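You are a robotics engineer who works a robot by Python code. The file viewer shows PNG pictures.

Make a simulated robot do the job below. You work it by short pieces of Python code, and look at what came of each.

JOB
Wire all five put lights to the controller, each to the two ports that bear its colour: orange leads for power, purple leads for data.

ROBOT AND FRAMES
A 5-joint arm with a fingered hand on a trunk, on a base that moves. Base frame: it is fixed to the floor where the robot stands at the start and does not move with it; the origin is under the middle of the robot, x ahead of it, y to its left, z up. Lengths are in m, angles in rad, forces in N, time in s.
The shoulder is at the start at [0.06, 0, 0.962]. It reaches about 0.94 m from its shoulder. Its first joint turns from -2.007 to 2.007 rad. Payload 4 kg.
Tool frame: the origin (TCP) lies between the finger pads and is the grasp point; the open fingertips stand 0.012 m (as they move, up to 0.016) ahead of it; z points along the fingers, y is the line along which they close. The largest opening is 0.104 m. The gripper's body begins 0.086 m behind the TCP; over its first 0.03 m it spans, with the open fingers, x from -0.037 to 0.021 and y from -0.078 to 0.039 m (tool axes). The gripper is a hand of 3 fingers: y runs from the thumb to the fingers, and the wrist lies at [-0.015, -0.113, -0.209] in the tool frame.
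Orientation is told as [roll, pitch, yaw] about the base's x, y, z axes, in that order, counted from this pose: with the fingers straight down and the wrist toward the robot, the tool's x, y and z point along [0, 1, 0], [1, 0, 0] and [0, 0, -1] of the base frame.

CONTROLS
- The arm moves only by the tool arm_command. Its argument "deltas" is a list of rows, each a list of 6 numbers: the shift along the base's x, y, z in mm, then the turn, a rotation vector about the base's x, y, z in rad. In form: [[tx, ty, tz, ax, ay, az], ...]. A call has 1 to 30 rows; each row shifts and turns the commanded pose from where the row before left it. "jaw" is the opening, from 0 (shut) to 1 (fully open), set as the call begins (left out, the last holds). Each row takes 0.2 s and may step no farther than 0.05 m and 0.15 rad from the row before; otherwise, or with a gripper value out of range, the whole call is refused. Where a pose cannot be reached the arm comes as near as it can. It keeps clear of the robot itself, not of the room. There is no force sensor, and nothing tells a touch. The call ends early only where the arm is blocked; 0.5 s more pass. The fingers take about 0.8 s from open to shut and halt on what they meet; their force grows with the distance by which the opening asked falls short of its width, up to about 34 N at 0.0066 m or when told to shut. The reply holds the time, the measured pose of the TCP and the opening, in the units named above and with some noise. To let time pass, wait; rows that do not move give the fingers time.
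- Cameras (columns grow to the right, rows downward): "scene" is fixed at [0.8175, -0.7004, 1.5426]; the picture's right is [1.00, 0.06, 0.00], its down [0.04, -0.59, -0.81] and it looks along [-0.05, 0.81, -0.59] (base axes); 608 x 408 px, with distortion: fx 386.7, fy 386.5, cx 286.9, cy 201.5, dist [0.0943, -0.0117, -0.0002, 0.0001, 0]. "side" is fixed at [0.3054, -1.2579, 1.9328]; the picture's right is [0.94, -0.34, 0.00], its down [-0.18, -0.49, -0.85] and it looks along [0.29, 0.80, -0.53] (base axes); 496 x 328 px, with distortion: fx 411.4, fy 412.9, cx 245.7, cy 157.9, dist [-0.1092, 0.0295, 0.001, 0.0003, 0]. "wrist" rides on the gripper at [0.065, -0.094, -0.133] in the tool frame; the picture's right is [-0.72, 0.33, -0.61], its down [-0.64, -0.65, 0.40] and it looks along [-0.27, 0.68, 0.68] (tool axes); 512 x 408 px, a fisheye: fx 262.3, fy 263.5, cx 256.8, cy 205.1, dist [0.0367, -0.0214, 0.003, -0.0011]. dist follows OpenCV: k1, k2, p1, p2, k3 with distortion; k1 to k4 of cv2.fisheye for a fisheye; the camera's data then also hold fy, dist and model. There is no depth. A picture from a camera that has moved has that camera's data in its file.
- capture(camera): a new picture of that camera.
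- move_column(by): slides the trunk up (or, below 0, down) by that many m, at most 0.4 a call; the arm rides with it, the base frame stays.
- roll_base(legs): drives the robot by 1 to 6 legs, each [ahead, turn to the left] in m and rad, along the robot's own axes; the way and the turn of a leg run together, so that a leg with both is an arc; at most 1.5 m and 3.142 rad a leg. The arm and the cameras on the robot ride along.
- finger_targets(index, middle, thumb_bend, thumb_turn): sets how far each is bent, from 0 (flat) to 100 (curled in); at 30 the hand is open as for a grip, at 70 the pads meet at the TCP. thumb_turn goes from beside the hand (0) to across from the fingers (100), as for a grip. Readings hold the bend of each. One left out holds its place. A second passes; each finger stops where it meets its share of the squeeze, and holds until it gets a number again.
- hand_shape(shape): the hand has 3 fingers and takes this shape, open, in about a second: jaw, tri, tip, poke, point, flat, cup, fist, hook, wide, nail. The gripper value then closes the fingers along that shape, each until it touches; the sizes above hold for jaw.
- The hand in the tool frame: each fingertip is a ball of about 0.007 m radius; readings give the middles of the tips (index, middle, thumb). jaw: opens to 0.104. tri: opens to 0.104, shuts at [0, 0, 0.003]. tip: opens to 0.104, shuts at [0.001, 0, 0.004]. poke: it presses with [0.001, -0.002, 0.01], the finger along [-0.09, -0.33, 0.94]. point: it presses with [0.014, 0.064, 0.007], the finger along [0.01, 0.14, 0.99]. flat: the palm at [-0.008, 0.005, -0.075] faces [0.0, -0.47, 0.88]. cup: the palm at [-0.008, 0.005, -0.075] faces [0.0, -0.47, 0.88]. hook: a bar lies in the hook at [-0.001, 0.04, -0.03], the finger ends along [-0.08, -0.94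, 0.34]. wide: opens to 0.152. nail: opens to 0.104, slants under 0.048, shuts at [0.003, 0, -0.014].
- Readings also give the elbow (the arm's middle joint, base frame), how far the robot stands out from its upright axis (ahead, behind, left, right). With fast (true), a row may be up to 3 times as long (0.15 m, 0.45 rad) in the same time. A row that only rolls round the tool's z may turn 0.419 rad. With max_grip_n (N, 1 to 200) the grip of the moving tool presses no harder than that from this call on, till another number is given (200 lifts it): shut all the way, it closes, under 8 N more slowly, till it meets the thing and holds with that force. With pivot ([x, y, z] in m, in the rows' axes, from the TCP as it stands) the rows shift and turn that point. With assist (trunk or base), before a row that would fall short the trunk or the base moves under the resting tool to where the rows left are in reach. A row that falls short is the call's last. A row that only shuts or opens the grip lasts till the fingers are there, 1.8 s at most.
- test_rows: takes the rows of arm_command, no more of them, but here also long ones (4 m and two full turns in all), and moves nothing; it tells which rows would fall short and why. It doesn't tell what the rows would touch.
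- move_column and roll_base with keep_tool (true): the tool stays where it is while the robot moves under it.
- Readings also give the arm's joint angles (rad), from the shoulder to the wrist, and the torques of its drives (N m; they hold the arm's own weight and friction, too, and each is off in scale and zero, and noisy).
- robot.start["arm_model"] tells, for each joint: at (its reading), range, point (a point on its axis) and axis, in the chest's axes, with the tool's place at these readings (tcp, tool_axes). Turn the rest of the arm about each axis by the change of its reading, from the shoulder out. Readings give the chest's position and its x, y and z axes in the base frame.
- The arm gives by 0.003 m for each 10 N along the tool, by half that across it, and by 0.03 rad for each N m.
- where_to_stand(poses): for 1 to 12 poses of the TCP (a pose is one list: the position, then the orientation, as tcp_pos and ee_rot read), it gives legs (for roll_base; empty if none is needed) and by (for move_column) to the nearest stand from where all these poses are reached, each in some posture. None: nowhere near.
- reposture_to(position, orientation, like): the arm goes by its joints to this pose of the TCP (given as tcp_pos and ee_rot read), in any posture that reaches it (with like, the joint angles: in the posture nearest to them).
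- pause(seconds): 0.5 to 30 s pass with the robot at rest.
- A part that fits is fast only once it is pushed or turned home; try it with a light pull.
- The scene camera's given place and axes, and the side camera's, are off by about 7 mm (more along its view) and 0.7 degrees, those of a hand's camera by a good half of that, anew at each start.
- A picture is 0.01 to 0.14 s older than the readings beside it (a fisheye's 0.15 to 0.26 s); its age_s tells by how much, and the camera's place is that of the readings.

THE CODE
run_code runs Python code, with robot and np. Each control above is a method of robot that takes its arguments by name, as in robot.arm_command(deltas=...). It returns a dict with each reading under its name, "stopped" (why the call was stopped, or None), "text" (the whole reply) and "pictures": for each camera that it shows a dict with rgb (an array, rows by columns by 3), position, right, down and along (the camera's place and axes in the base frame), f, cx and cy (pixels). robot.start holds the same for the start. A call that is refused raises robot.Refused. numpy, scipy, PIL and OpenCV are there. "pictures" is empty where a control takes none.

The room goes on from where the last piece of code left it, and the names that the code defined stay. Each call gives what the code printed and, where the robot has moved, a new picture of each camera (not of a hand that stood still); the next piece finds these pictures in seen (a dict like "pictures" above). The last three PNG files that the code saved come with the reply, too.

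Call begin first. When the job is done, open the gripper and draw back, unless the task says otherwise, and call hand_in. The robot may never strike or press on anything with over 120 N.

Request:
begin()

```text
The code runs in /workdir/runs/start0.
clock: 0.0
tcp_pos: [0.4619, 0.3058, 1.204]
ee_rot: [0.007, 0.0, 0.605]
gripper_width: 0.1037
shape: jaw
bend: [30.0, 30.0, 30.0, 97.0]
fingertips: [[0.0056, 0.0582, 0.0033], [-0.0112, 0.0592, 0.0044], [0.0003, -0.0591, 0.0016]]
joint angles: [-0.618, 0.044, 0.0, 1.311, 0.0, 1.141, 0.016]
joint torques: [-0.45, -10.42, 0.26, -8.34, -0.04, -0.69, 0.04]
elbow: [0.1017, 0.0289, 1.2998]
trunk travel left (down, up): [-0.475, 0.515]
robot x, y, heading: [-0.0005, -0.0011, 0.002]
stands out: [0.536, 0.286, 0.354, 0.326]
chest position: [-0.0002, -0.0004, 0.961]
chest axes: [[1.0, 0.0, 0.0], [0.0, 1.0, -0.0001], [0.0, 0.0001, 1.0]]
at 0 s; pictures: scene, wrist, side
```

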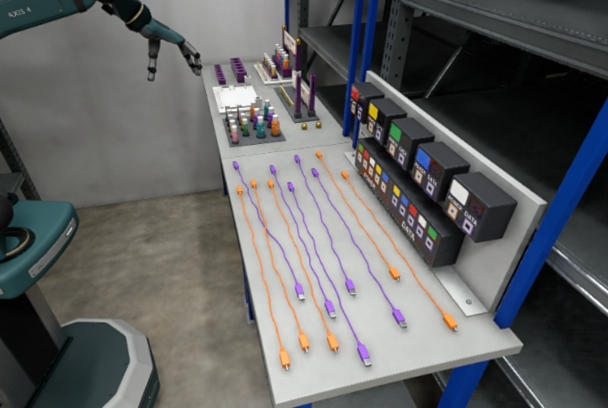

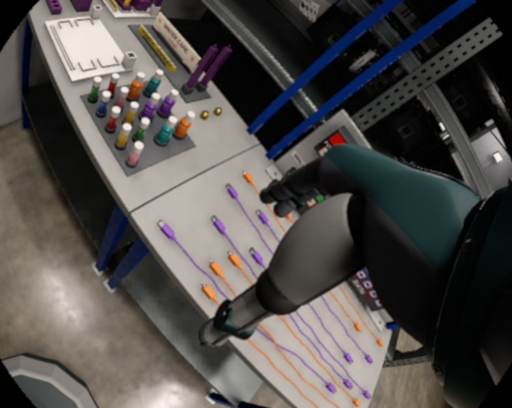

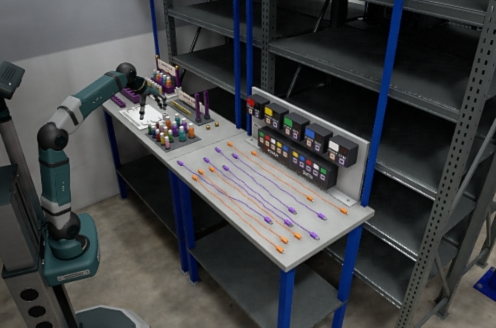

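```python
import cv2, json
from PIL import Image
s=robot.start
for k,v in s.items():
    if k!='pictures': print(k, ':', v)
for k,p in s['pictures'].items():
    print(k,{a:(b if a!='rgb' else b.shape) for a,b in p.items()})
def crop(p,box,scale,name):
    im=p['rgb'] if isinstance(p,dict) else p
    x0,y0,x1,y1=box
    c=cv2.resize(im[y0:y1,x0:x1],None,fx=scale,fy=scale,interpolation=cv2.INTER_CUBIC)
    Image.fromarray(c).save(name)
crop(s['pictures']['scene'],(330,60,560,300),5,'a.png')
crop(s['pictures']['scene'],(210,130,480,390),4,'b.png')
crop(s['pictures']['side'],(160,70,390,280),5,'c.png')
```

```text
stopped : None
text : clock: 0.0
tcp_pos: [0.4619, 0.3058, 1.204]
ee_rot: [0.007, 0.0, 0.605]
gripper_width: 0.1037
shape: jaw
bend: [30.0, 30.0, 30.0, 97.0]
fingertips: [[0.0056, 0.0582, 0.0033], [-0.0112, 0.0592, 0.0044], [0.0003, -0.0591, 0.0016]]
joint angles: [-0.618, 0.044, 0.0, 1.311, 0.0, 1.141, 0.016]
joint torques: [-0.45, -10.42, 0.26, -8.34, -0.04, -0.69, 0.04]
elbow: [0.1017, 0.0289, 1.2998]
trunk travel left (down, up): [-0.475, 0.515]
robot x, y, heading: [-0.0005, -0.0011, 0.002]
stands out: [0.536, 0.286, 0.354, 0.326]
chest position: [-0.0002, -0.0004, 0.961]
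chest axes: [[1.0, 0.0, 0.0], [0.0, 1.0, -0.0001], [0.0, 0.0001, 1.0]]
clock : 0.0
tcp_pos : [0.4619, 0.3058, 1.204]
ee_rot : [0.007, 0.0, 0.605]
gripper_width : 0.1037
shape : jaw
bend : [30.0, 30.0, 30.0, 97.0]
fingertips : [[0.0056, 0.0582, 0.0033], [-0.0112, 0.0592, 0.0044], [0.0003, -0.0591, 0.0016]]
joint angles : [-0.618, 0.044, 0.0, 1.311, 0.0, 1.141, 0.016]
joint torques : [-0.45, -10.42, 0.26, -8.34, -0.04, -0.69, 0.04]
elbow : [0.1017, 0.0289, 1.2998]
trunk travel left (down, up) : [-0.475, 0.515]
robot x, y, heading : [-0.0005, -0.0011, 0.002]
stands out : [0.536, 0.286, 0.354, 0.326]
chest position : [-0.0002, -0.0004, 0.961]
chest axes : [[1.0, 0.0, 0.0], [0.0, 1.0, -0.0001], [0.0, 0.0001, 1.0]]
arm_model : {'at': [-0.61837, 0.04328, 0.0, 1.31144, 0.0, 1.1411, 0.01501], 'range': [[-1.95477, 1.95477], [-0.31416, 2.70526], [0.0, 0.0], [0.03491, 2.56563], [0.0, 0.0], [-2.00713, 2.00713], [-3.00197, 3.00197]], 'point': [[0.06, -0.0001, -0.0999], [0.06, -0.0001, 0.0001], [0.0636, 0.0024, 0.1018], [0.1024, 0.03, 0.3375], [0.1862, 0.0896, 0.3983], [0.3781, 0.2262, 0.45], [0.4124, 0.2506, 0.3941]], 'axis': [[0.0, 0.0001, -1.0], [-0.5797, 0.8148, 0.0001], [0.0, 0.0, 0.0], [-0.5797, 0.8148, 0.0001], [0.0, 0.0, 0.0], [-0.5797, 0.8148, 0.0001], [0.4903, 0.3489, -0.7986]], 'slides': [False, False, False, False, False, False, False], 'tcp': [0.4616, 0.3048, 0.2409], 'tool_axes': [[-0.5699, 0.8217, 0.0091], [0.8217, 0.5699, -0.0001], [-0.0053, 0.0075, -1.0]]}
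scene {'position': array([ 0.8175, -0.7004,  1.5426]), 'right': array([0.9981, 0.0623, 0.    ]), 'down': array([ 0.0368, -0.5893, -0.8071]), 'along': array([-0.0503,  0.8055, -0.5904]), 'f': 386.7, 'cx': 286.9, 'cy': 201.5, 'fy': 386.5, 'dist': array([ 0.0943, -0.0117, -0.0002,  0.0001,  0.    ]), 'model': 'radial', 'age_s': 0.102, 'rgb': (408, 608, 3)}
wrist {'position': array([0.348 , 0.3045, 1.3364]), 'right': array([ 0.6817, -0.4087,  0.607 ]), 'down': array([-0.1725, -0.8959, -0.4094]), 'along': array([ 0.7111,  0.1744, -0.6811]), 'f': 262.3, 'cx': 256.8, 'cy': 205.1, 'fy': 263.5, 'dist': array([ 0.0367, -0.0214,  0.003 , -0.0011]), 'model': 'fisheye', 'age_s': 0.235, 'rgb': (408, 512, 3)}
side {'position': array([ 0.3054, -1.2579,  1.9328]), 'right': array([ 0.9408, -0.3389,  0.    ]), 'down': array([-0.1782, -0.4947, -0.8506]), 'along': array([ 0.2883,  0.8003, -0.5258]), 'f': 411.4, 'cx': 245.7, 'cy': 157.9, 'fy': 412.9, 'dist': array([-0.1092,  0.0295,  0.001 ,  0.0003,  0.    ]), 'model': 'radial', 'age_s': 0.104, 'rgb': (328, 496, 3)}
at 0 s; pictures: a.png, b.png, c.png
```

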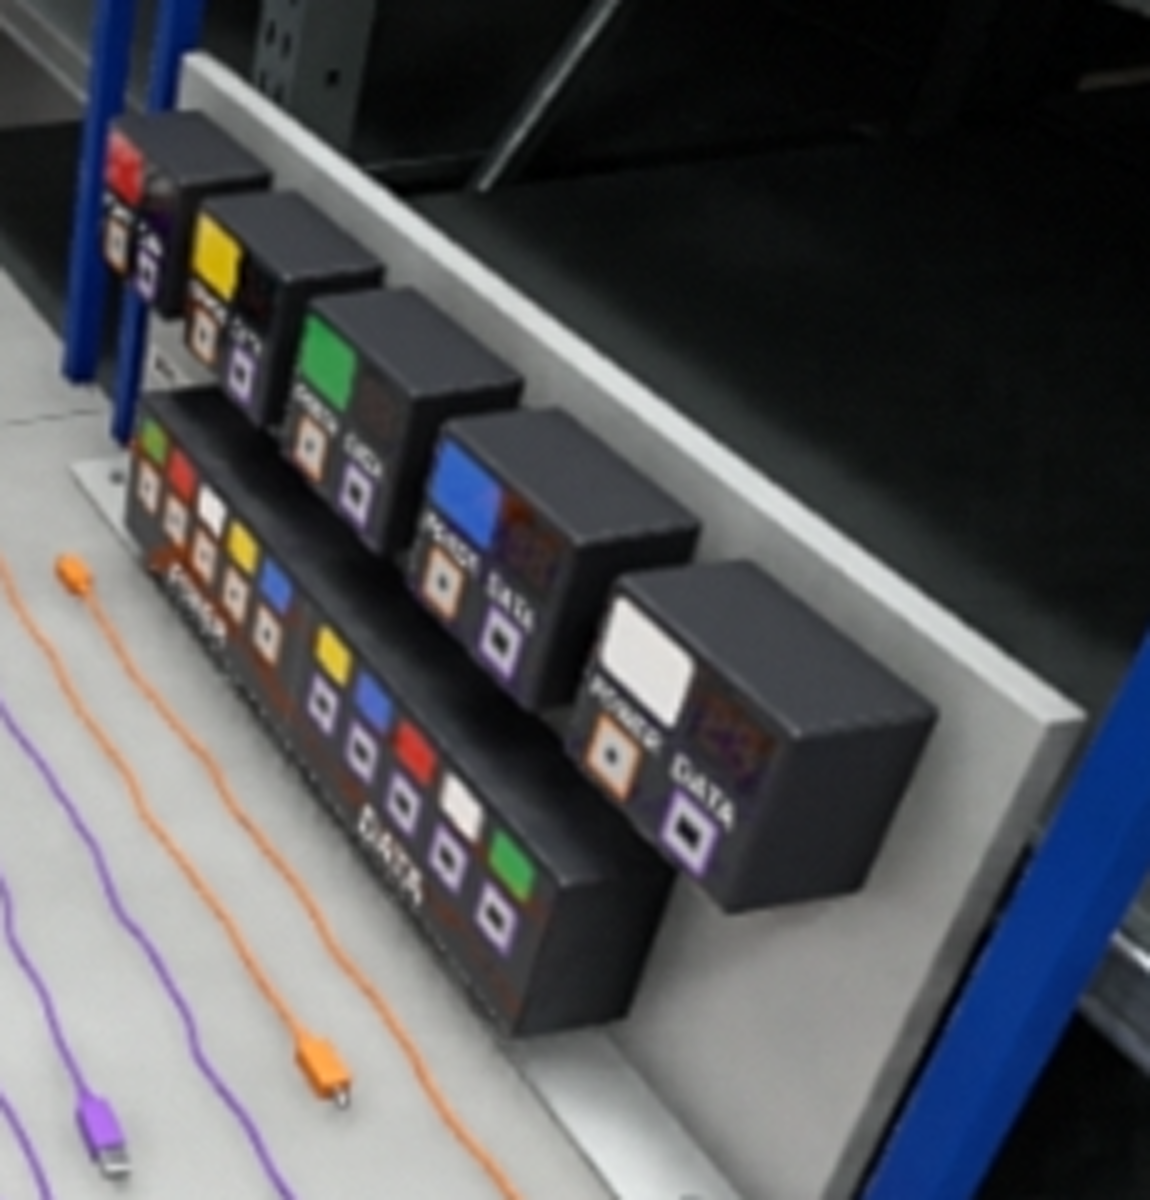

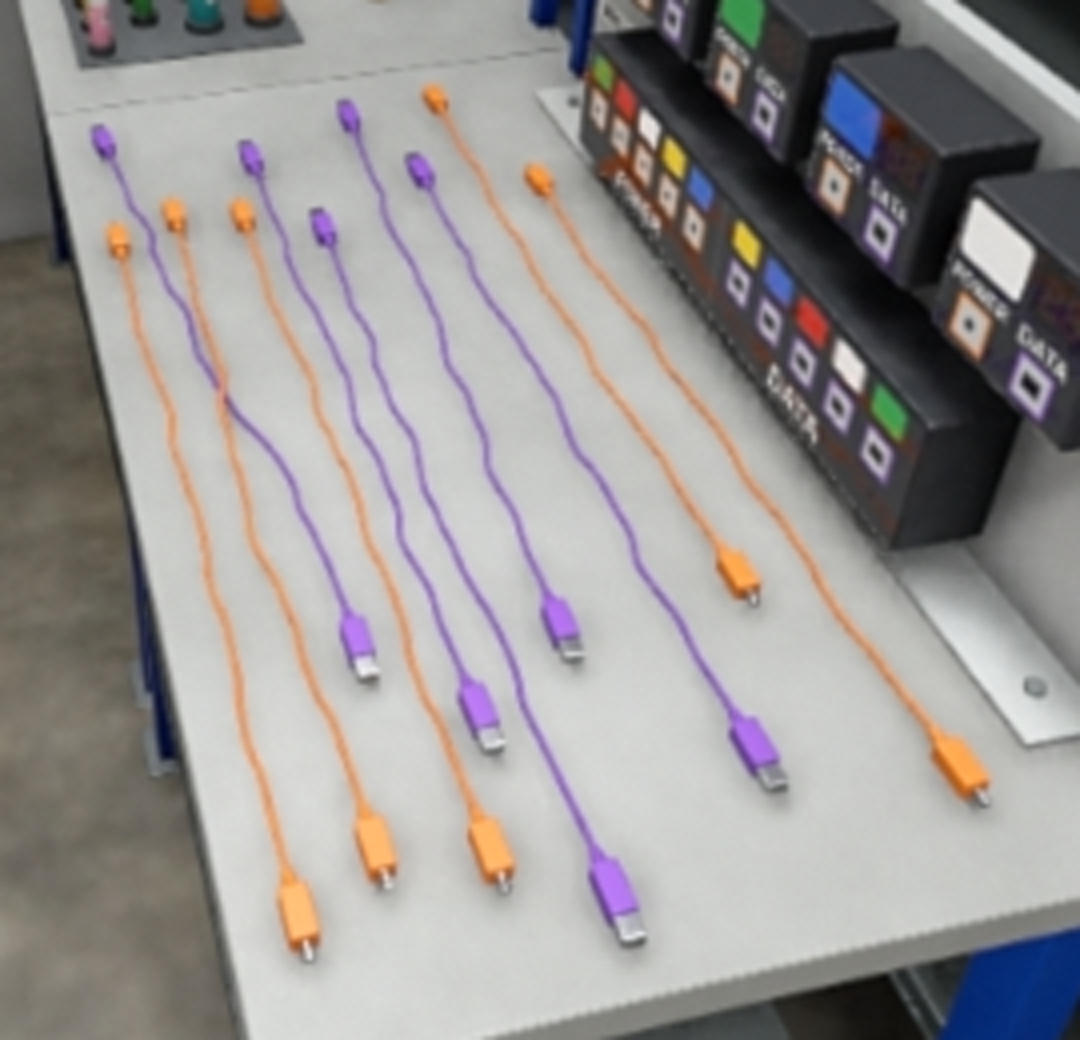

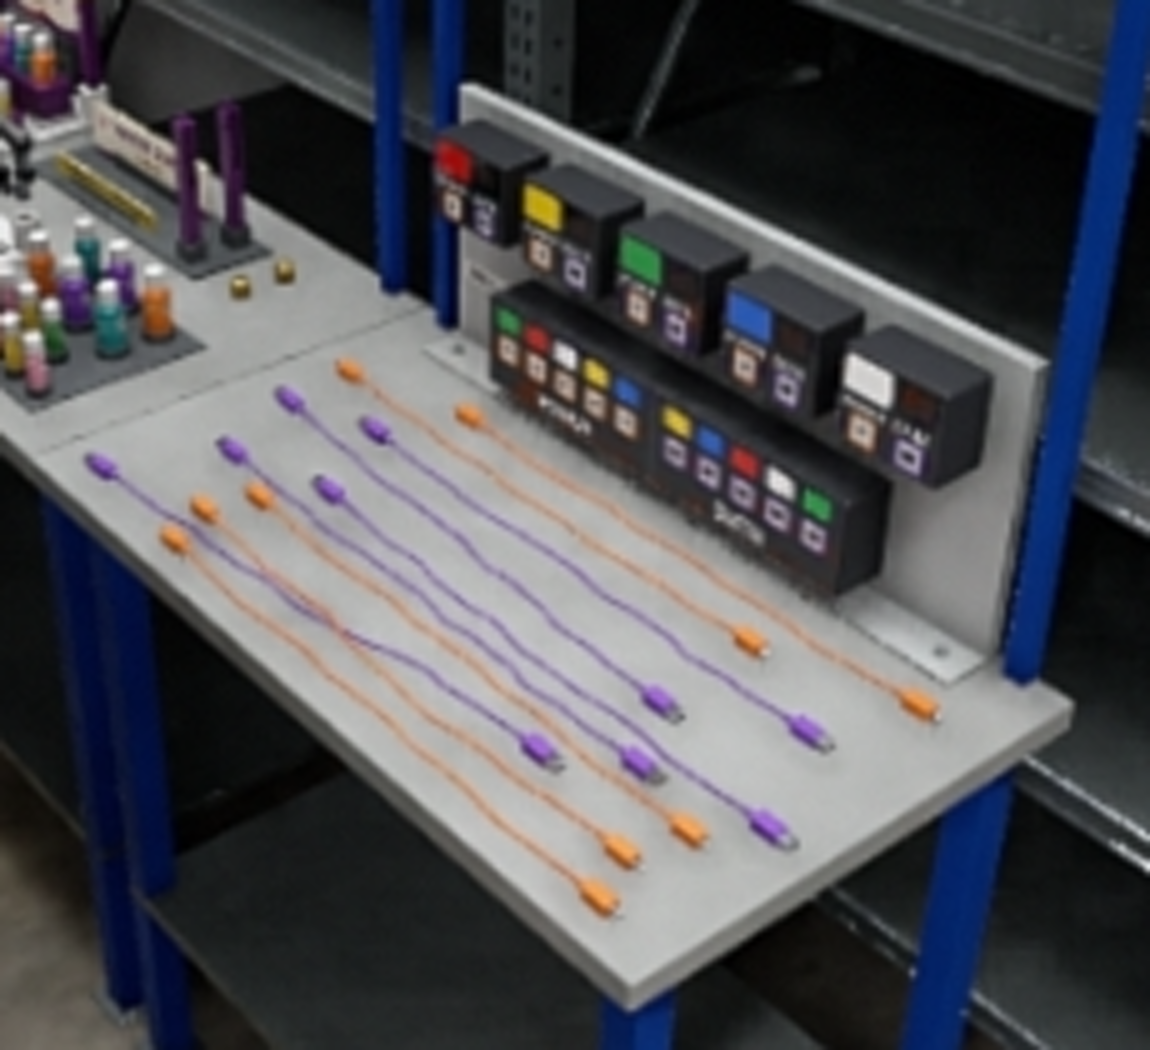

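```python
import time
from scipy.spatial.transform import Rotation as Rot
from scipy.optimize import least_squares
np.set_printoptions(precision=4,suppress=True,linewidth=160)
def camR(p): return np.array([p['right'],p['down'],p['along']]).T
def Kof(p): return np.array([[p['f'],0,p['cx']],[0,p['fy'],p['cy']],[0,0,1.]])
def ray(p,uv):
    uv=np.array(uv,float).reshape(-1,1,2)
    if p['model']=='fisheye': n=cv2.fisheye.undistortPoints(uv,Kof(p),np.array(p['dist'],float))
    else: n=cv2.undistortPoints(uv,Kof(p),np.array(p['dist'],float))
    n=n.reshape(-1,2); d=np.c_[n,np.ones(len(n))]@camR(p).T
    d/=np.linalg.norm(d,axis=1)[:,None]
    return d if len(d)>1 else d[0]
def proj(p,X):
    X=np.array(X,float).reshape(-1,3); c=(X-p['position'])@camR(p)
    if p['model']=='fisheye':
        r=np.hypot(c[:,0],c[:,1]); th=np.arctan2(r,c[:,2]); k=p['dist']
        td=th*(1+k[0]*th**2+k[1]*th**4+k[2]*th**6+k[3]*th**8); s=td/np.maximum(r,1e-12)
        uv=np.c_[p['f']*c[:,0]*s+p['cx'],p['fy']*c[:,1]*s+p['cy']]
    else:
        uv=cv2.projectPoints(c,np.zeros(3),np.zeros(3),Kof(p),np.array(p['dist'],float))[0].reshape(-1,2)
    return uv if len(uv)>1 else uv[0]
def tri(obs):
    A=np.zeros((3,3));b=np.zeros(3)
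    for p,uv in obs:
        d=ray(p,uv);M=np.eye(3)-np.outer(d,d);A+=M;b+=M@p['position']
    X=np.linalg.solve(A,b)
    return X,[np.round(proj(p,X)-uv,1) for p,uv in obs]
def onplane(p,uv,n,c):
    d=ray(p,uv);n=np.array(n,float);return p['position']+d*(c-n@p['position'])/(d@n)
S0=s['pictures']['scene'];D0=s['pictures']['side']
A=lambda u,v:(330+(u+.5)/5-.5,60+(v+.5)/5-.5)
B=lambda u,v:(210+(u+.5)/4-.5,130+(v+.5)/4-.5)
C=lambda u,v:(160+(u+.5)/5-.5,70+(v+.5)/5-.5)
pts={'Lw_D':(A(689,833),C(909,456)),'Lw_P':(A(612,756),C(861,431)),'Lb_D':(A(502,641),C(787,388)),'Lb_P':(A(442,582),C(745,365)),
'Lg_D':(A(357,493),C(677,326)),'Lg_P':(A(310,445),C(638,306)),'Ly_D':(A(241,372),C(575,271)),'Ly_P':(A(204,334),C(541,253)),'Lr_D':(A(146,274),C(484,222)),'Lr_P':(A(116,243),C(452,205)),
'Cg_D':(A(495,915),C(813,535)),'Cw_D':(A(448,858),C(777,512)),'Cr_D':(A(404,803),C(742,490)),'Cb_D':(A(362,751),C(708,470)),'Cy_D':(A(323,702),C(675,450)),
'Cb_P':(A(266,635),C(626,420)),'Cy_P':(A(235,594),C(595,402)),'Cw_P':(A(205,555),C(566,385)),'Cr_P':(A(176,520),C(537,367)),'Cg_P':(A(149,486),C(508,350)),
'o1n':(B(298,912),C(597,897)),'o2n':(B(376,845),C(620,850)),'o3n':(B(490,848),C(686,829)),'p1n':(B(357,638),C(538,748)),'p5n':(B(755,742),C(806,729)),'o5n':(B(960,765),C(918,704)),
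'o1f':(B(118,240),C(174,540)),'p1f':(B(104,143),C(100,466)),'o4f':(B(435,98),C(349,371)),'o5f':(B(539,179),C(469,415)),
'tabNL':((275,404),C(631,985)),'tabNR':((522,345),C(1071,706)),'panelTR':(A(1050,722),C(1030,368)),'panelTL':(A(183,58),C(460,88))}
for k,(a,b) in pts.items(): print(k,*tri([(S0,a),(D0,b)]))
```

```text
Lw_D [ 1.1085 -0.127   1.0882] [array([-0.8, -2.9]), array([0.6, 1.2])]
Lw_P [ 1.1029 -0.0644  1.0754] [array([-0.3, -2.8]), array([0.5, 1.3])]
Lb_D [1.0846 0.0265 1.0682] [array([ 0.2, -2.7]), array([0.2, 1.4])]
Lb_P [1.0697 0.0744 1.0674] [array([ 0.4, -2.5]), array([0.1, 1.3])]
Lg_D [1.0484 0.1636 1.0627] [array([ 0.6, -2.4]), array([0. , 1.3])]
Lg_P [1.0333 0.2132 1.0614] [array([ 0.6, -2. ]), array([-0. ,  1.1])]
Ly_D [1.0097 0.3018 1.0582] [array([ 0.6, -1.8]), array([-0.1,  1.1])]
Ly_P [0.9941 0.3471 1.0588] [array([ 0.5, -1.5]), array([-0.1,  0.9])]
Lr_D [0.968  0.4296 1.0585] [array([ 0.5, -1.3]), array([-0.1,  0.8])]
Lr_P [0.9538 0.4809 1.0564] [array([ 0.5, -1.2]), array([-0.1,  0.8])]
Cg_D [ 1.0881 -0.0355  0.9621] [array([-0.6, -1.9]), array([0.5, 0.9])]
Cw_D [1.0782 0.0087 0.9583] [array([-0.5, -2.3]), array([0.5, 1.1])]
Cr_D [1.0685 0.0546 0.9539] [array([-0.3, -2.4]), array([0.5, 1.2])]
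Cb_D [1.0578 0.1    0.9499] [array([-0.1, -2.1]), array([0.4, 1.2])]
Cy_D [1.0464 0.1444 0.9474] [array([-0. , -1.9]), array([0.3, 1.1])]
Cb_P [1.026  0.207  0.9471] [array([ 0.1, -1.9]), array([0.2, 1.1])]
Cy_P [1.016  0.2556 0.9418] [array([ 0.2, -1.7]), array([0.1, 1. ])]
Cw_P [1.0039 0.2973 0.9408] [array([ 0.2, -1.3]), array([0.1, 0.8])]
Cr_P [0.9914 0.3403 0.9394] [array([ 0.2, -1.4]), array([0.1, 0.9])]
Cg_P [0.9797 0.3872 0.936 ] [array([ 0.3, -1.3]), array([0. , 0.8])]
o1n [ 0.7854 -0.2834  0.8798] [array([-0.5, -1.2]), array([0.4, 0.4])]
o2n [ 0.8203 -0.2468  0.8814] [array([-0.6, -1.5]), array([0.5, 0.6])]
o3n [ 0.8745 -0.2465  0.8846] [array([-0.8, -1.7]), array([0.6, 0.6])]
p1n [ 0.8069 -0.1191  0.8811] [array([-0.4, -1.3]), array([0.4, 0.6])]
p5n [ 1.0084 -0.1836  0.8938] [array([-0.8, -1.3]), array([0.5, 0.5])]
o5n [ 1.1003 -0.1978  0.9044] [array([-1. , -1.2]), array([0.6, 0.4])]
o1f [0.6092 0.2744 0.8699] [array([ 0. , -0.8]), array([0.1, 0.5])]
p1f [0.5725 0.4265 0.8655] [array([ 0.1, -1. ]), array([0.1, 0.7])]
o4f [0.854  0.5143 0.8694] [array([ 0.1, -0.9]), array([0. , 0.6])]
o5f [0.9378 0.3828 0.8721] [array([ 0.1, -1.3]), array([0.1, 0.9])]
tabNL [ 0.7756 -0.3645  0.8745] [array([-0.5, -1.1]), array([0.4, 0.3])]
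tabNR [ 1.2125 -0.2421  0.9061] [array([-0.3, -0.2]), array([0.1, 0. ])]
panelTR [ 1.2045 -0.133   1.1492] [array([-0.6, -4.1]), array([0.6, 1.7])]
panelTL [0.9925 0.5647 1.1438] [array([ 0.5, -1. ]), array([-0.2,  0.6])]
at 0 s; pictures: none, as the robot has not moved
```

```python
crop(S0,(0,0,300,408),3,'a.png')
crop(D0,(0,40,380,328),3,'b.png')
crop(s['pictures']['wrist'],(0,0,512,408),2.5,'c.png')
AM=s['arm_model']
JI=[0,1,3,5,6]
q0=np.array(AM['at'])[JI];PT=np.array(AM['point'])[JI];AX=np.array(AM['axis'])[JI];AX/=np.linalg.norm(AX,axis=1)[:,None]
RNG=np.array(AM['range'])[JI]
T0p=np.array(AM['tcp']);T0R=Rot.from_matrix(np.array(AM['tool_axes']).T).as_matrix()
def fk_c(q,full=False):
    R=np.eye(3);t=np.zeros(3);js=[]
    for i in range(5):
        js.append(R@PT[i]+t)
        Ri=Rot.from_rotvec(AX[i]*(q[i]-q0[i])).as_matrix()
        t=R@(PT[i]-Ri@PT[i])+t;R=R@Ri
    if full: return R@T0p+t,R@T0R,js
    return R@T0p+t,R@T0R
print(fk_c(np.zeros(5),True))
print('roll axis in tool',T0R.T@AX[4],'wrist',T0R.T@(PT[3]-T0p),T0R.T@(PT[4]-T0p))
R0=np.array([[0,1,0],[1,0,0],[0,0,-1.]]).T
def rpy2R(e): return Rot.from_euler('xyz',e).as_matrix()@R0
def R2rpy(R): return Rot.from_matrix(R@R0.T).as_euler('xyz')
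print(rpy2R(s['ee_rot']).T)
print([m for m in dir(robot) if not m.startswith('_')])
```

```text
(array([0.0954, 0.0149, 0.9294]), array([[-0.    , -0.7986,  0.6019],
       [ 1.    , -0.0001, -0.0001],
       [ 0.0001,  0.6019,  0.7986]]), [array([ 0.06  , -0.0001, -0.0999]), array([ 0.06  , -0.0001,  0.0001]), array([ 0.0974, -0.0002,  0.3394]), array([ 0.0601, -0.0002,  0.6941]), array([ 0.0601, -0.0002,  0.764 ])])
roll axis in tool [-0.      0.6018  0.7986] wrist [-0.0151 -0.1134 -0.2092] [-0.0151 -0.0713 -0.1533]
[[-0.5687  0.8225  0.007 ]
 [ 0.8225  0.5688  0.    ]
 [-0.004   0.0058 -1.    ]]
['Refused', 'start']
at 0 s; pictures: a.png, b.png, c.png
```

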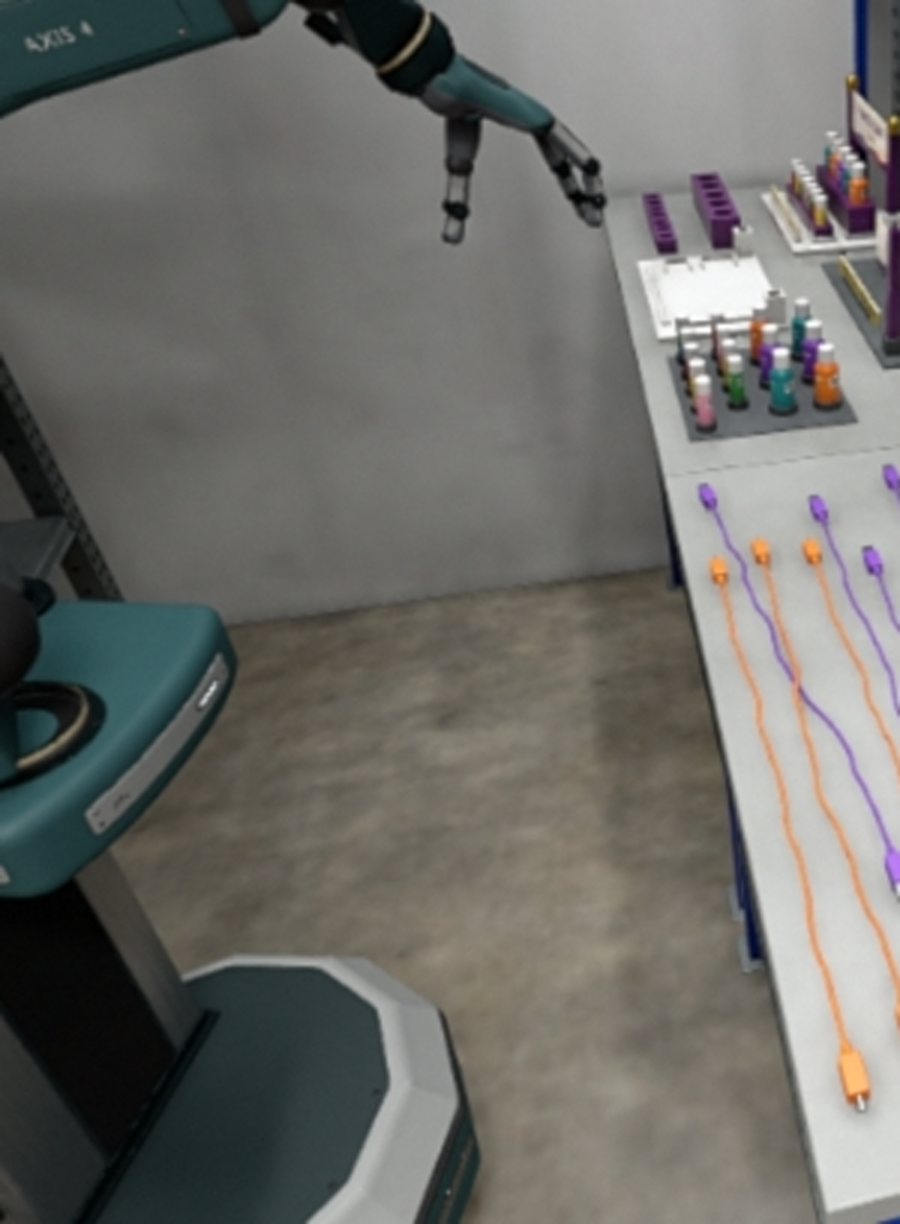

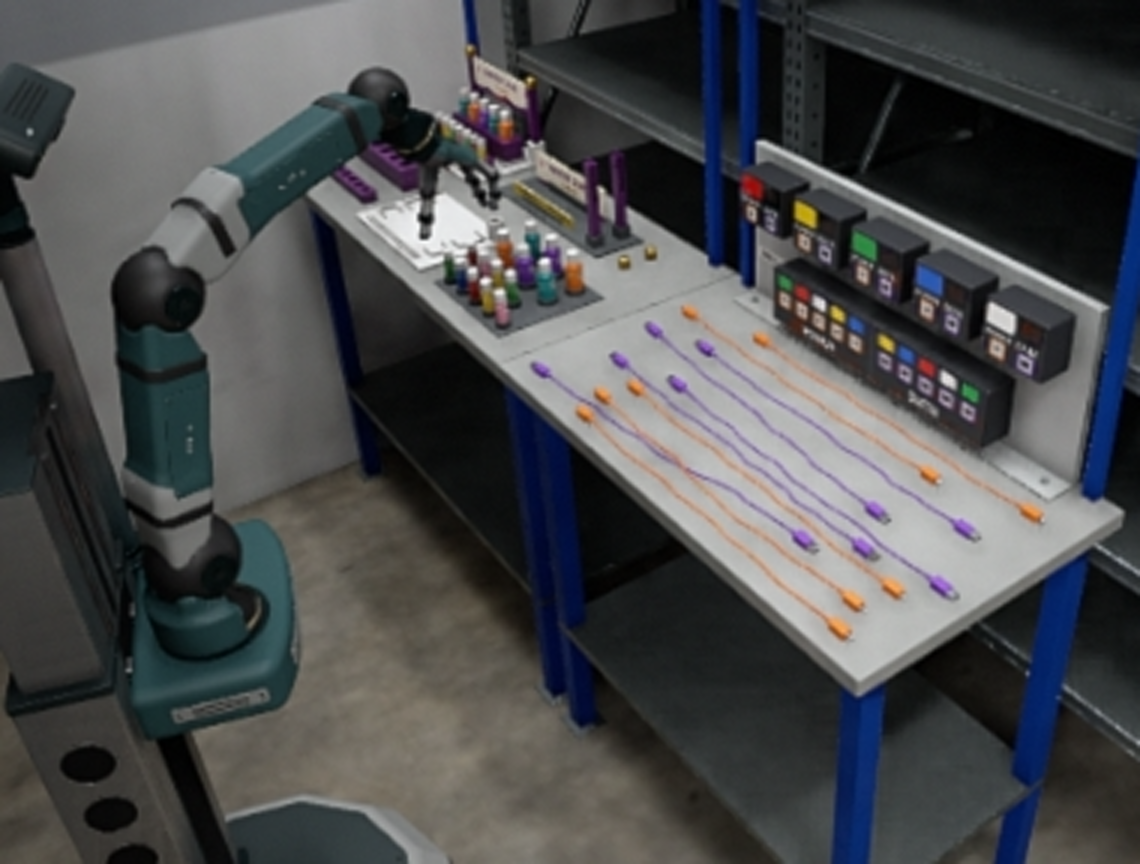

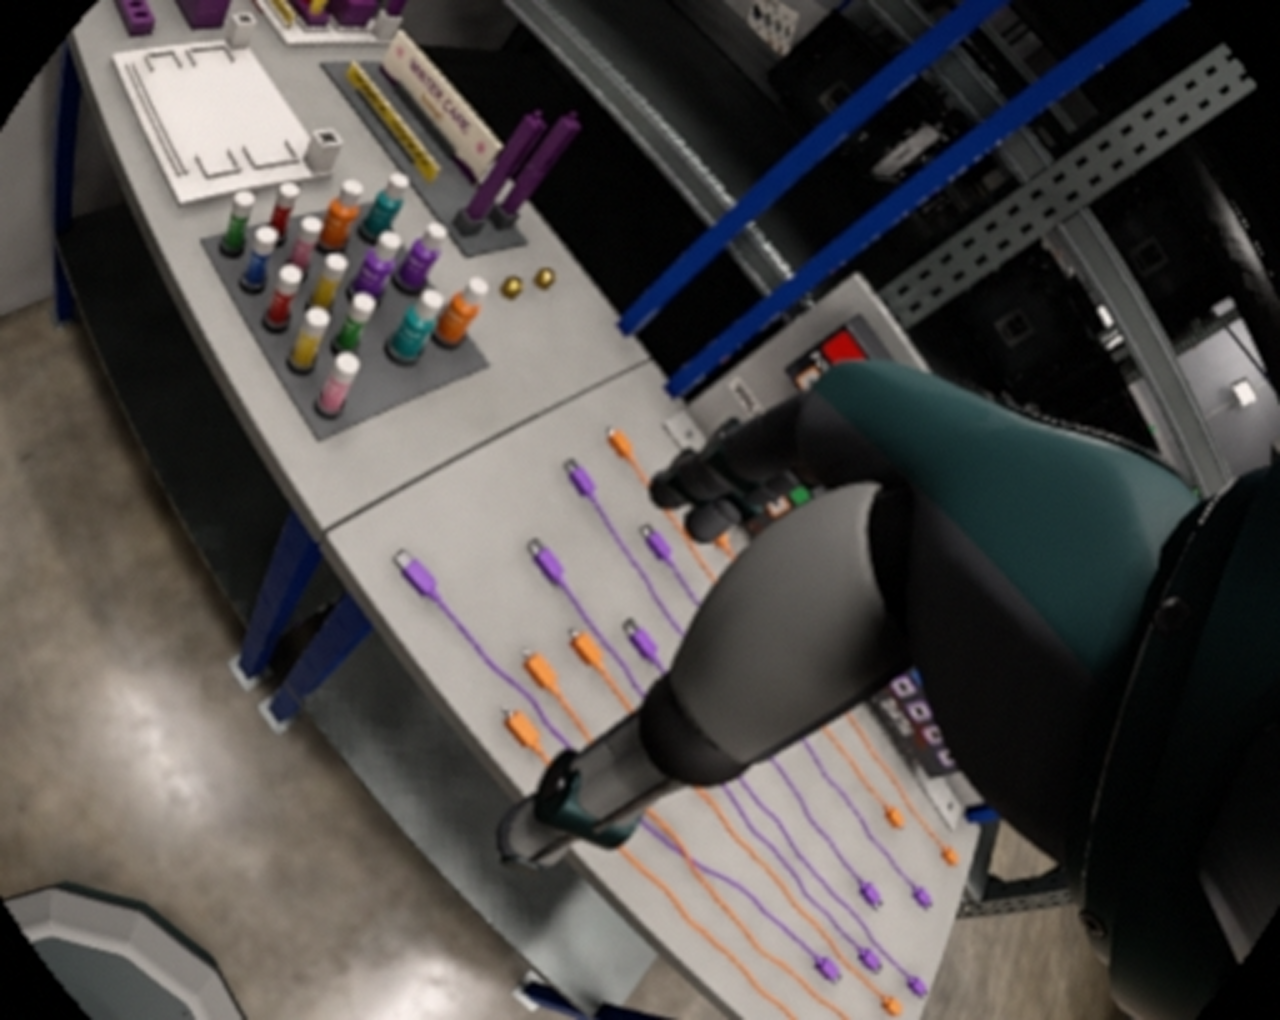

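```python
L=[]
for i in range(8):
    t=time.time();r=robot.pause(seconds=0.5);L.append(r['tcp_pos']+r['ee_rot']+r['joint angles']+r['robot x, y, heading']+r['chest position'])
print(time.time()-t, r.keys())
L=np.array(L);print(L.mean(0));print(L.std(0))
r=robot.hand_shape(shape='tip');print(r['text'])
r=robot.arm_command(deltas=[[0]*6]*3,jaw=0.17);print(r['text'])
print({k:{a:b for a,b in p.items() if a!='rgb'} for k,p in r['pictures'].items()})
w=robot.capture(camera='wrist');print(w['text'])
crop(w['pictures']['wrist'],(100,100,400,400),3,'a.png')
w=robot.capture(camera='scene')
crop(w['pictures']['scene'],(90,0,230,100),7,'b.png')
```

```text
0.4168078899383545 dict_keys(['stopped', 'text', 'clock', 'tcp_pos', 'ee_rot', 'gripper_width', 'shape', 'bend', 'fingertips', 'joint angles', 'joint torques', 'elbow', 'trunk travel left (down, up)', 'robot x, y, heading', 'stands out', 'chest position', 'chest axes', 'pictures'])
[ 0.4619  0.3058  1.204   0.007   0.      0.605  -0.618   0.044   0.      1.311   0.      1.141   0.016  -0.0005 -0.0011  0.002  -0.0002 -0.0004  0.961 ]
[0. 0. 0. 0. 0. 0. 0. 0. 0. 0. 0. 0. 0. 0. 0. 0. 0. 0. 0.]
clock: 5.0
tcp_pos: [0.4619, 0.3058, 1.204]
ee_rot: [0.007, 0.0, 0.605]
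gripper_width: 0.0978
shape: tip
bend: [31.0, 90.0, 30.0, 97.0]
fingertips: [[-0.0003, 0.0577, 0.0023], [-0.009, -0.0023, -0.0429], [0.0003, -0.0591, 0.0016]]
joint angles: [-0.618, 0.044, 0.0, 1.311, 0.0, 1.141, 0.016]
joint torques: [-0.4, -10.43, 0.16, -8.33, -0.06, -0.67, 0.06]
elbow: [0.1017, 0.0289, 1.2998]
trunk travel left (down, up): [-0.475, 0.515]
robot x, y, heading: [-0.0005, -0.0011, 0.002]
stands out: [0.521, 0.286, 0.349, 0.326]
chest position: [-0.0002, -0.0004, 0.961]
chest axes: [[1.0, 0.0, 0.0], [0.0, 1.0, -0.0001], [0.0, 0.0001, 1.0]]
clock: 7.4
tcp_pos: [0.4619, 0.3058, 1.204]
ee_rot: [0.007, 0.0, 0.605]
gripper_width: 0.0184
shape: tip
bend: [64.0, 93.0, 63.0, 100.0]
fingertips: [[0.0002, 0.0148, 0.0041], [-0.0091, -0.0034, -0.0467], [0.0009, -0.0173, 0.0031]]
joint angles: [-0.618, 0.044, 0.0, 1.311, 0.0, 1.141, 0.016]
joint torques: [-0.48, -10.37, 0.23, -8.31, -0.05, -0.66, 0.06]
elbow: [0.1017, 0.0289, 1.2998]
joints allow a turn about the tool's z of: [0.0, 0.0]
trunk travel left (down, up): [-0.475, 0.515]
robot x, y, heading: [-0.0005, -0.0011, 0.002]
stands out: [0.509, 0.286, 0.345, 0.326]
chest position: [-0.0002, -0.0004, 0.961]
chest axes: [[1.0, 0.0, 0.0], [0.0, 1.0, -0.0001], [0.0, 0.0001, 1.0]]
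{}
taken
at 7 s; pictures: scene, wrist, side, a.png, b.png
```

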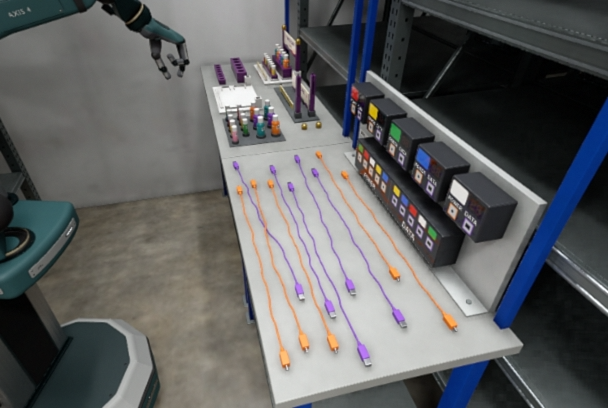

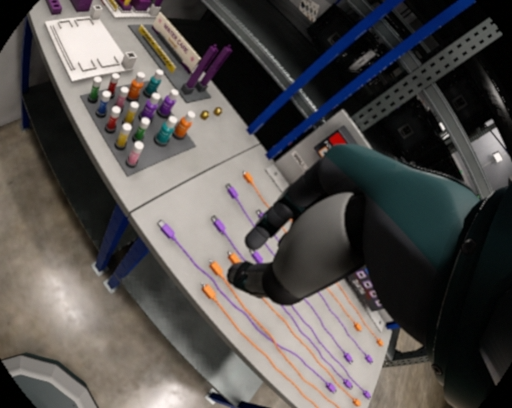

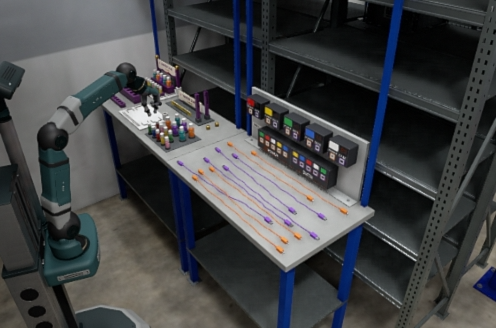

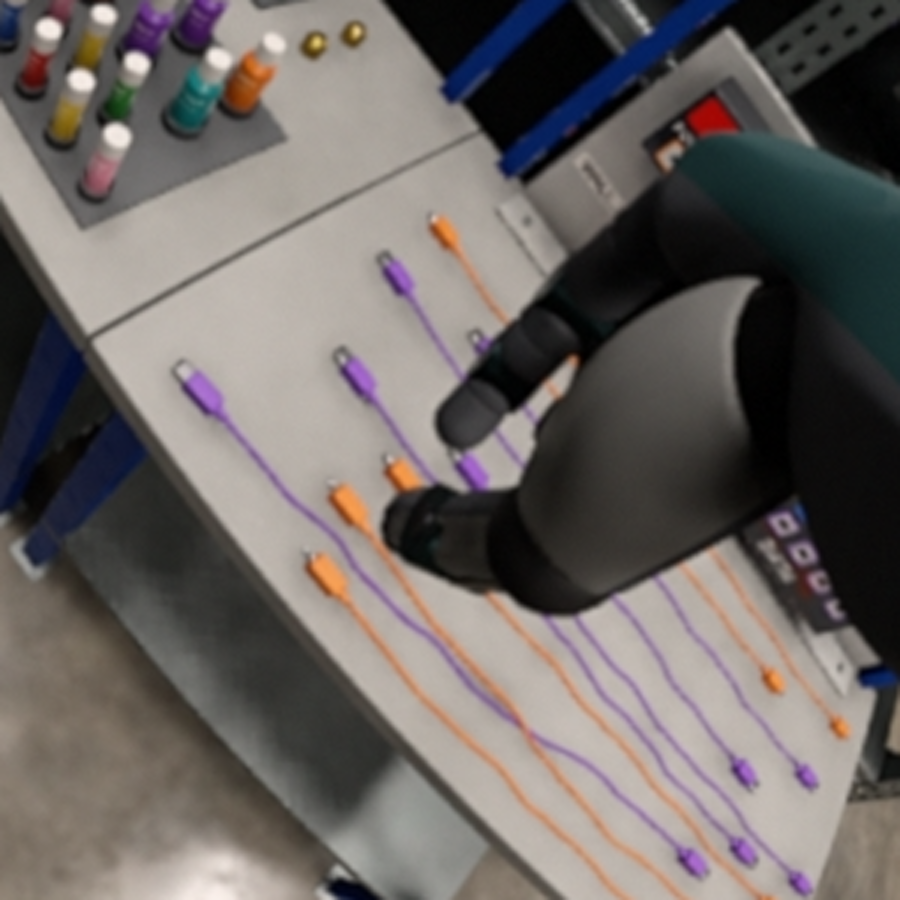

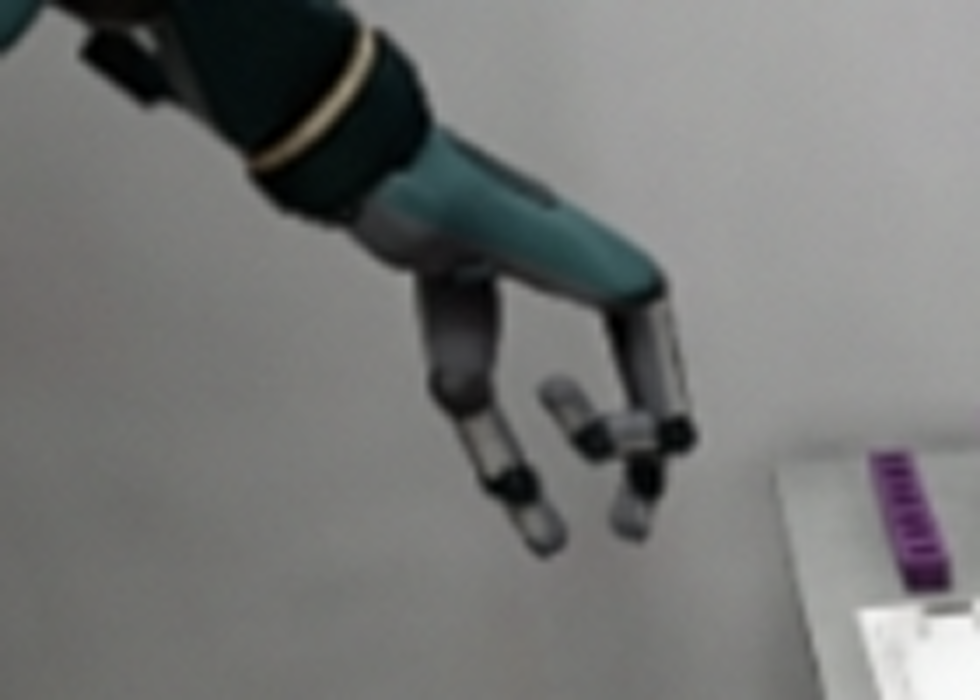

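```python
lib=r'''
import time,cv2,pickle
from scipy.spatial.transform import Rotation as Rot
TH=np.radians(15.7)
def Rz(a): return Rot.from_rotvec([0,0,a]).as_matrix()
def Rv(v): return Rot.from_rotvec(v).as_matrix()
def rv(R): return Rot.from_matrix(R).as_rotvec()
def wrap(a): return (a+np.pi)%(2*np.pi)-np.pi
def t2b(p): return Rz(TH)@np.array(p,float)
def b2t(p): return Rz(-TH)@np.array(p,float)
A_T=np.array([0,0.6018,0.7986]);A_T/=np.linalg.norm(A_T)
W_T=np.array([-0.0151,-0.1134,-0.2092])
L1=np.hypot(0.0374,0.3393);L2=np.hypot(0.0373,0.3547);G1=np.arctan2(0.0374,0.3393);G2=np.arctan2(-0.0373,0.3547)
def chest(r=None):
    r=r or ST['r'];h=r['robot x, y, heading'][2]
    return np.array(r['chest position']),Rz(h)
def resid(p,R,ch):
    c,Rc=ch;W=Rc.T@(p+R@W_T-c)-[0.06,0,0];a=Rc.T@R@A_T
    az=np.arctan2(W[1],W[0]);return -np.sin(az)*a[0]+np.cos(az)*a[1]
def ik(p,R,ch):
    c,Rc=ch;W=Rc.T@(p+R@W_T-c)-[0.06,0,0];Rr=Rc.T@R;a=Rr@A_T
    az=np.arctan2(W[1],W[0]);r=np.hypot(W[0],W[1]);D=np.hypot(r,W[2])
    ce=(D*D-L1*L1-L2*L2)/(2*L1*L2)
    e=np.arccos(np.clip(ce,-1,1))
    b1=np.arctan2(r,W[2])-np.arctan2(L2*np.sin(e),L1+L2*np.cos(e))
    q2=b1-G1;q3=b1+e-G2-q2
    pit=np.arctan2(a[0]*np.cos(az)+a[1]*np.sin(az),a[2]);q4=wrap(pit-q2-q3)
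    R5=Rz(az)@Rv([0,q2+q3+q4,0])
    x=R5.T@Rr[:,0];q5=np.arctan2(-x[0],x[1])
    return np.array([-az,q2,q3,q4,q5]),D
def qok(q,D,m=0.03): return bool(np.all(q>RNG[:,0]+m) and np.all(q<RNG[:,1]-m) and D<0.692)
def fk(q,ch):
    p,R=fk_c(q);return ch[0]+ch[1]@p,ch[1]@R
def feas(p,R,ch,axis=None,piv=np.zeros(3)):
    """turn R (about the tool point piv) so that the 5-joint arm can take the pose"""
    P=p+R@piv
    for it in range(30):
        f=resid(P-R@piv,R,ch)
        if abs(f)<1e-6: break
        g=np.array([(resid(P-Rv(e*1e-4)@R@piv,Rv(e*1e-4)@R,ch)-f)/1e-4 for e in np.eye(3)])
        d=g if axis is None else (np.array(axis,float) if np.ndim(axis)==1 else np.array(axis)@g)
        st=-f*d/(g@d);n=np.linalg.norm(st)
        if n>0.3: st*=0.3/n
        R=Rv(st)@R
    return P-R@piv,R
def meas(r=None):
    r=r or ST['r'];return np.array(r['tcp_pos']),rpy2R(r['ee_rot'])
def qnow(): return np.array(ST['r']['joint angles'])[JI]
def upd(r,sync=False):
    ST['r']=r
    if r['stopped']: print('STOPPED:',r['stopped'])
    if sync or r['stopped']: ST['cmd']=meas(r)
    return r
class Stop(Exception): pass
def send(poses,jaw=None,grip=None,check=True):
    p,R=ST['cmd'];rows=[]
    for (p1,R1) in poses:
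        rows.append([float(x) for x in np.r_[(p1-p)*1000,rv(R1@R.T)]]);p,R=p1,R1
    for i in range(0,len(rows),30):
        kw={}
        if jaw is not None and i==0: kw['jaw']=float(jaw)
        if grip is not None and i==0: kw['max_grip_n']=grip
        r=robot.arm_command(deltas=rows[i:i+30],**kw);ST['cmd']=poses[min(i+29,len(poses)-1)];upd(r)
        if r['stopped'] and check: raise Stop(r['text'])
    return r
def line(p1,R1,step=0.02,astep=0.08,axis=None,piv=np.zeros(3),**kw):
    p,R=ST['cmd'];ch=chest();w=rv(R1@R.T)
    n=int(max(1,np.ceil(np.linalg.norm(p1-p)/step),np.ceil(np.linalg.norm(w)/astep)))
    P0=p+R@piv;P1=p1+R1@piv;ps=[]
    for i in range(1,n+1):
        Ri=Rv(w*i/n)@R;pi=P0+(P1-P0)*i/n-Ri@piv
        pi,Ri=feas(pi,Ri,ch,axis,piv);q,D=ik(pi,Ri,ch)
        if not qok(q,D,0.0): raise Stop('line out of range %s %.3f'%(q,D))
        ps.append((pi,Ri))
    return send(ps,**kw)
def jpath(p1,R1,step=0.03,astep=0.1,start=None,ch=None):
    """wrist goes straight in cylinder coordinates, pitch and roll evenly"""
    ch=ch or chest();p,R=start or ST['cmd'];p,R=feas(p,R,ch);p1,R1=feas(p1,R1,ch)
    qa,Da=ik(p,R,ch);qb,Db=ik(p1,R1,ch)
    if not qok(qb,Db,0.0): raise Stop('goal out of range %s %.3f'%(qb,Db))
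    pa=qa[1:4].sum();pb=qb[1:4].sum()
    def at(t):
        P=p+(p1-p)*t;az=-(qa[0]+(qb[0]-qa[0])*t)
        M=Rv([0,pa+(pb-pa)*t,0])@Rz(qa[4]+(qb[4]-qa[4])*t)@RZERO
        Ri=ch[1]@Rz(az)@M
        for k in range(40):
            W=ch[1].T@(P+Ri@W_T-ch[0])-[0.06,0,0];az+=0.5*wrap(np.arctan2(W[1],W[0])-az);Ri=ch[1]@Rz(az)@M
        return P,Ri
    n=int(max(1,np.ceil(np.linalg.norm(p1-p)/step),np.ceil(np.abs(qb-qa).max()/astep)))
    while True:
        ps=[at(i/n) for i in range(1,n+1)];prev=[(p,R)]+ps[:-1]
        if max(np.linalg.norm(rv(a[1]@b[1].T)) for a,b in zip(ps,prev))<=astep*1.15: break
        n+=max(1,n//5)
        if n>200: raise Stop('jpath jumps')
    for P,Ri in ps:
        q,D=ik(P,Ri,ch)
        if not qok(q,D,0.0): raise Stop('path out of range %s %.3f'%(q,D))
    return ps
def goto(p1,R1,step=0.03,astep=0.1,**kw): return send(jpath(p1,R1,step,astep),**kw)
def Rg(psi,phi,sgn=1):
    """tool axes (base frame) for a plug pointing along psi (table frame), fingers leaning phi toward its tip; sgn +1: plug along tool +x"""
    d=np.array([np.cos(psi+TH),np.sin(psi+TH),0]);e=np.array([0,0,1.])
    z=np.sin(phi)*d-np.cos(phi)*e;x=sgn*(np.cos(phi)*d+np.sin(phi)*e)
    return np.array([x,np.cross(z,x),z]).T
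def base_t():
    x,y,h=ST['r']['robot x, y, heading'];p=b2t([x,y,0]);return np.array([p[0],p[1],wrap(h-TH)])
def status():
    r=ST['r'];p,R=meas();pc,Rc=ST['cmd']
    print('tcp_t',b2t(p),'err mm',b2t(p-pc)*1000,'deg',np.degrees(b2t(rv(R@Rc.T))).round(2),'base',base_t(),'chest z',r['chest position'][2],'w',r['gripper_width'],'q',qnow())
def cap(cam='wrist'):
    p=dict(robot.capture(camera=cam)['pictures'][cam]);p['tool']=meas();p['tips']=np.array(ST['r']['fingertips']);p['q']=qnow();p['base']=base_t();return p
'''
open('lib1.py','w').write(lib);exec(lib)
RZERO=fk_c(np.zeros(5))[1]
ST={};upd(r,True)
print(ik(*meas(),chest()),qnow(),resid(*meas(),chest()))
for i in range(3):
    q=np.random.uniform([-1,0,.3,-1,-2],[1,1,2,1,2]);print(q,ik(*fk(q,chest()),chest()))
r=upd(robot.roll_base(legs=[[0,TH-0.002],[0.25,0]]),True);print(r['text']);status()
```

```text
(array([-0.6196,  0.0487,  1.2986,  1.1486,  0.0174]), np.float64(0.5980236895793285)) [-0.618  0.044  1.311  1.141  0.016] -0.004384892858276479
[ 0.5731  0.7685  0.7458  0.3025 -1.8901] (array([ 0.5732,  0.7689,  0.7448,  0.3032, -1.89  ]), np.float64(0.6736338594447355))
[ 0.1612  0.25    1.533  -0.7372 -0.4669] (array([ 0.1614,  0.2499,  1.5326, -0.7366, -0.4667]), np.float64(0.5519153477302718))
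[-0.8085  0.3024  0.3751  0.8893  1.8522] (array([-0.8081,  0.3024,  0.3747,  0.8897,  1.8523]), np.float64(0.6957755065346256))
clock: 10.2
tcp_pos: [0.6018, 0.4816, 1.2033]
ee_rot: [0.009, 0.0, 0.874]
gripper_width: 0.0185
shape: tip
bend: [64.0, 93.0, 63.0, 100.0]
fingertips: [[0.0002, 0.0148, 0.0041], [-0.0091, -0.0034, -0.0467], [0.0009, -0.0173, 0.0031]]
joint angles: [-0.62, 0.042, 0.0, 1.312, 0.0, 1.141, 0.016]
joint torques: [0.35, -9.87, 0.16, -7.83, -0.05, -0.76, 0.02]
elbow: [0.3306, 0.1205, 1.2956]
trunk travel left (down, up): [-0.475, 0.515]
robot x, y, heading: [0.2401, 0.0663, 0.272]
stands out: [0.507, 0.286, 0.345, 0.326]
chest position: [0.2389, 0.0657, 0.9633]
chest axes: [[0.9643, 0.2649, 0.0011], [-0.2649, 0.9643, -0.0001], [-0.0011, -0.0002, 1.0]]
tcp_t [0.7097 0.3008 1.2033] err mm [0. 0. 0.] deg [0. 0. 0.] base [ 0.2491 -0.0011 -0.002 ] chest z 0.9633 w 0.0185 q [-0.62   0.042  1.312  1.141  0.016]
at 10 s; pictures: scene, wrist, side
```

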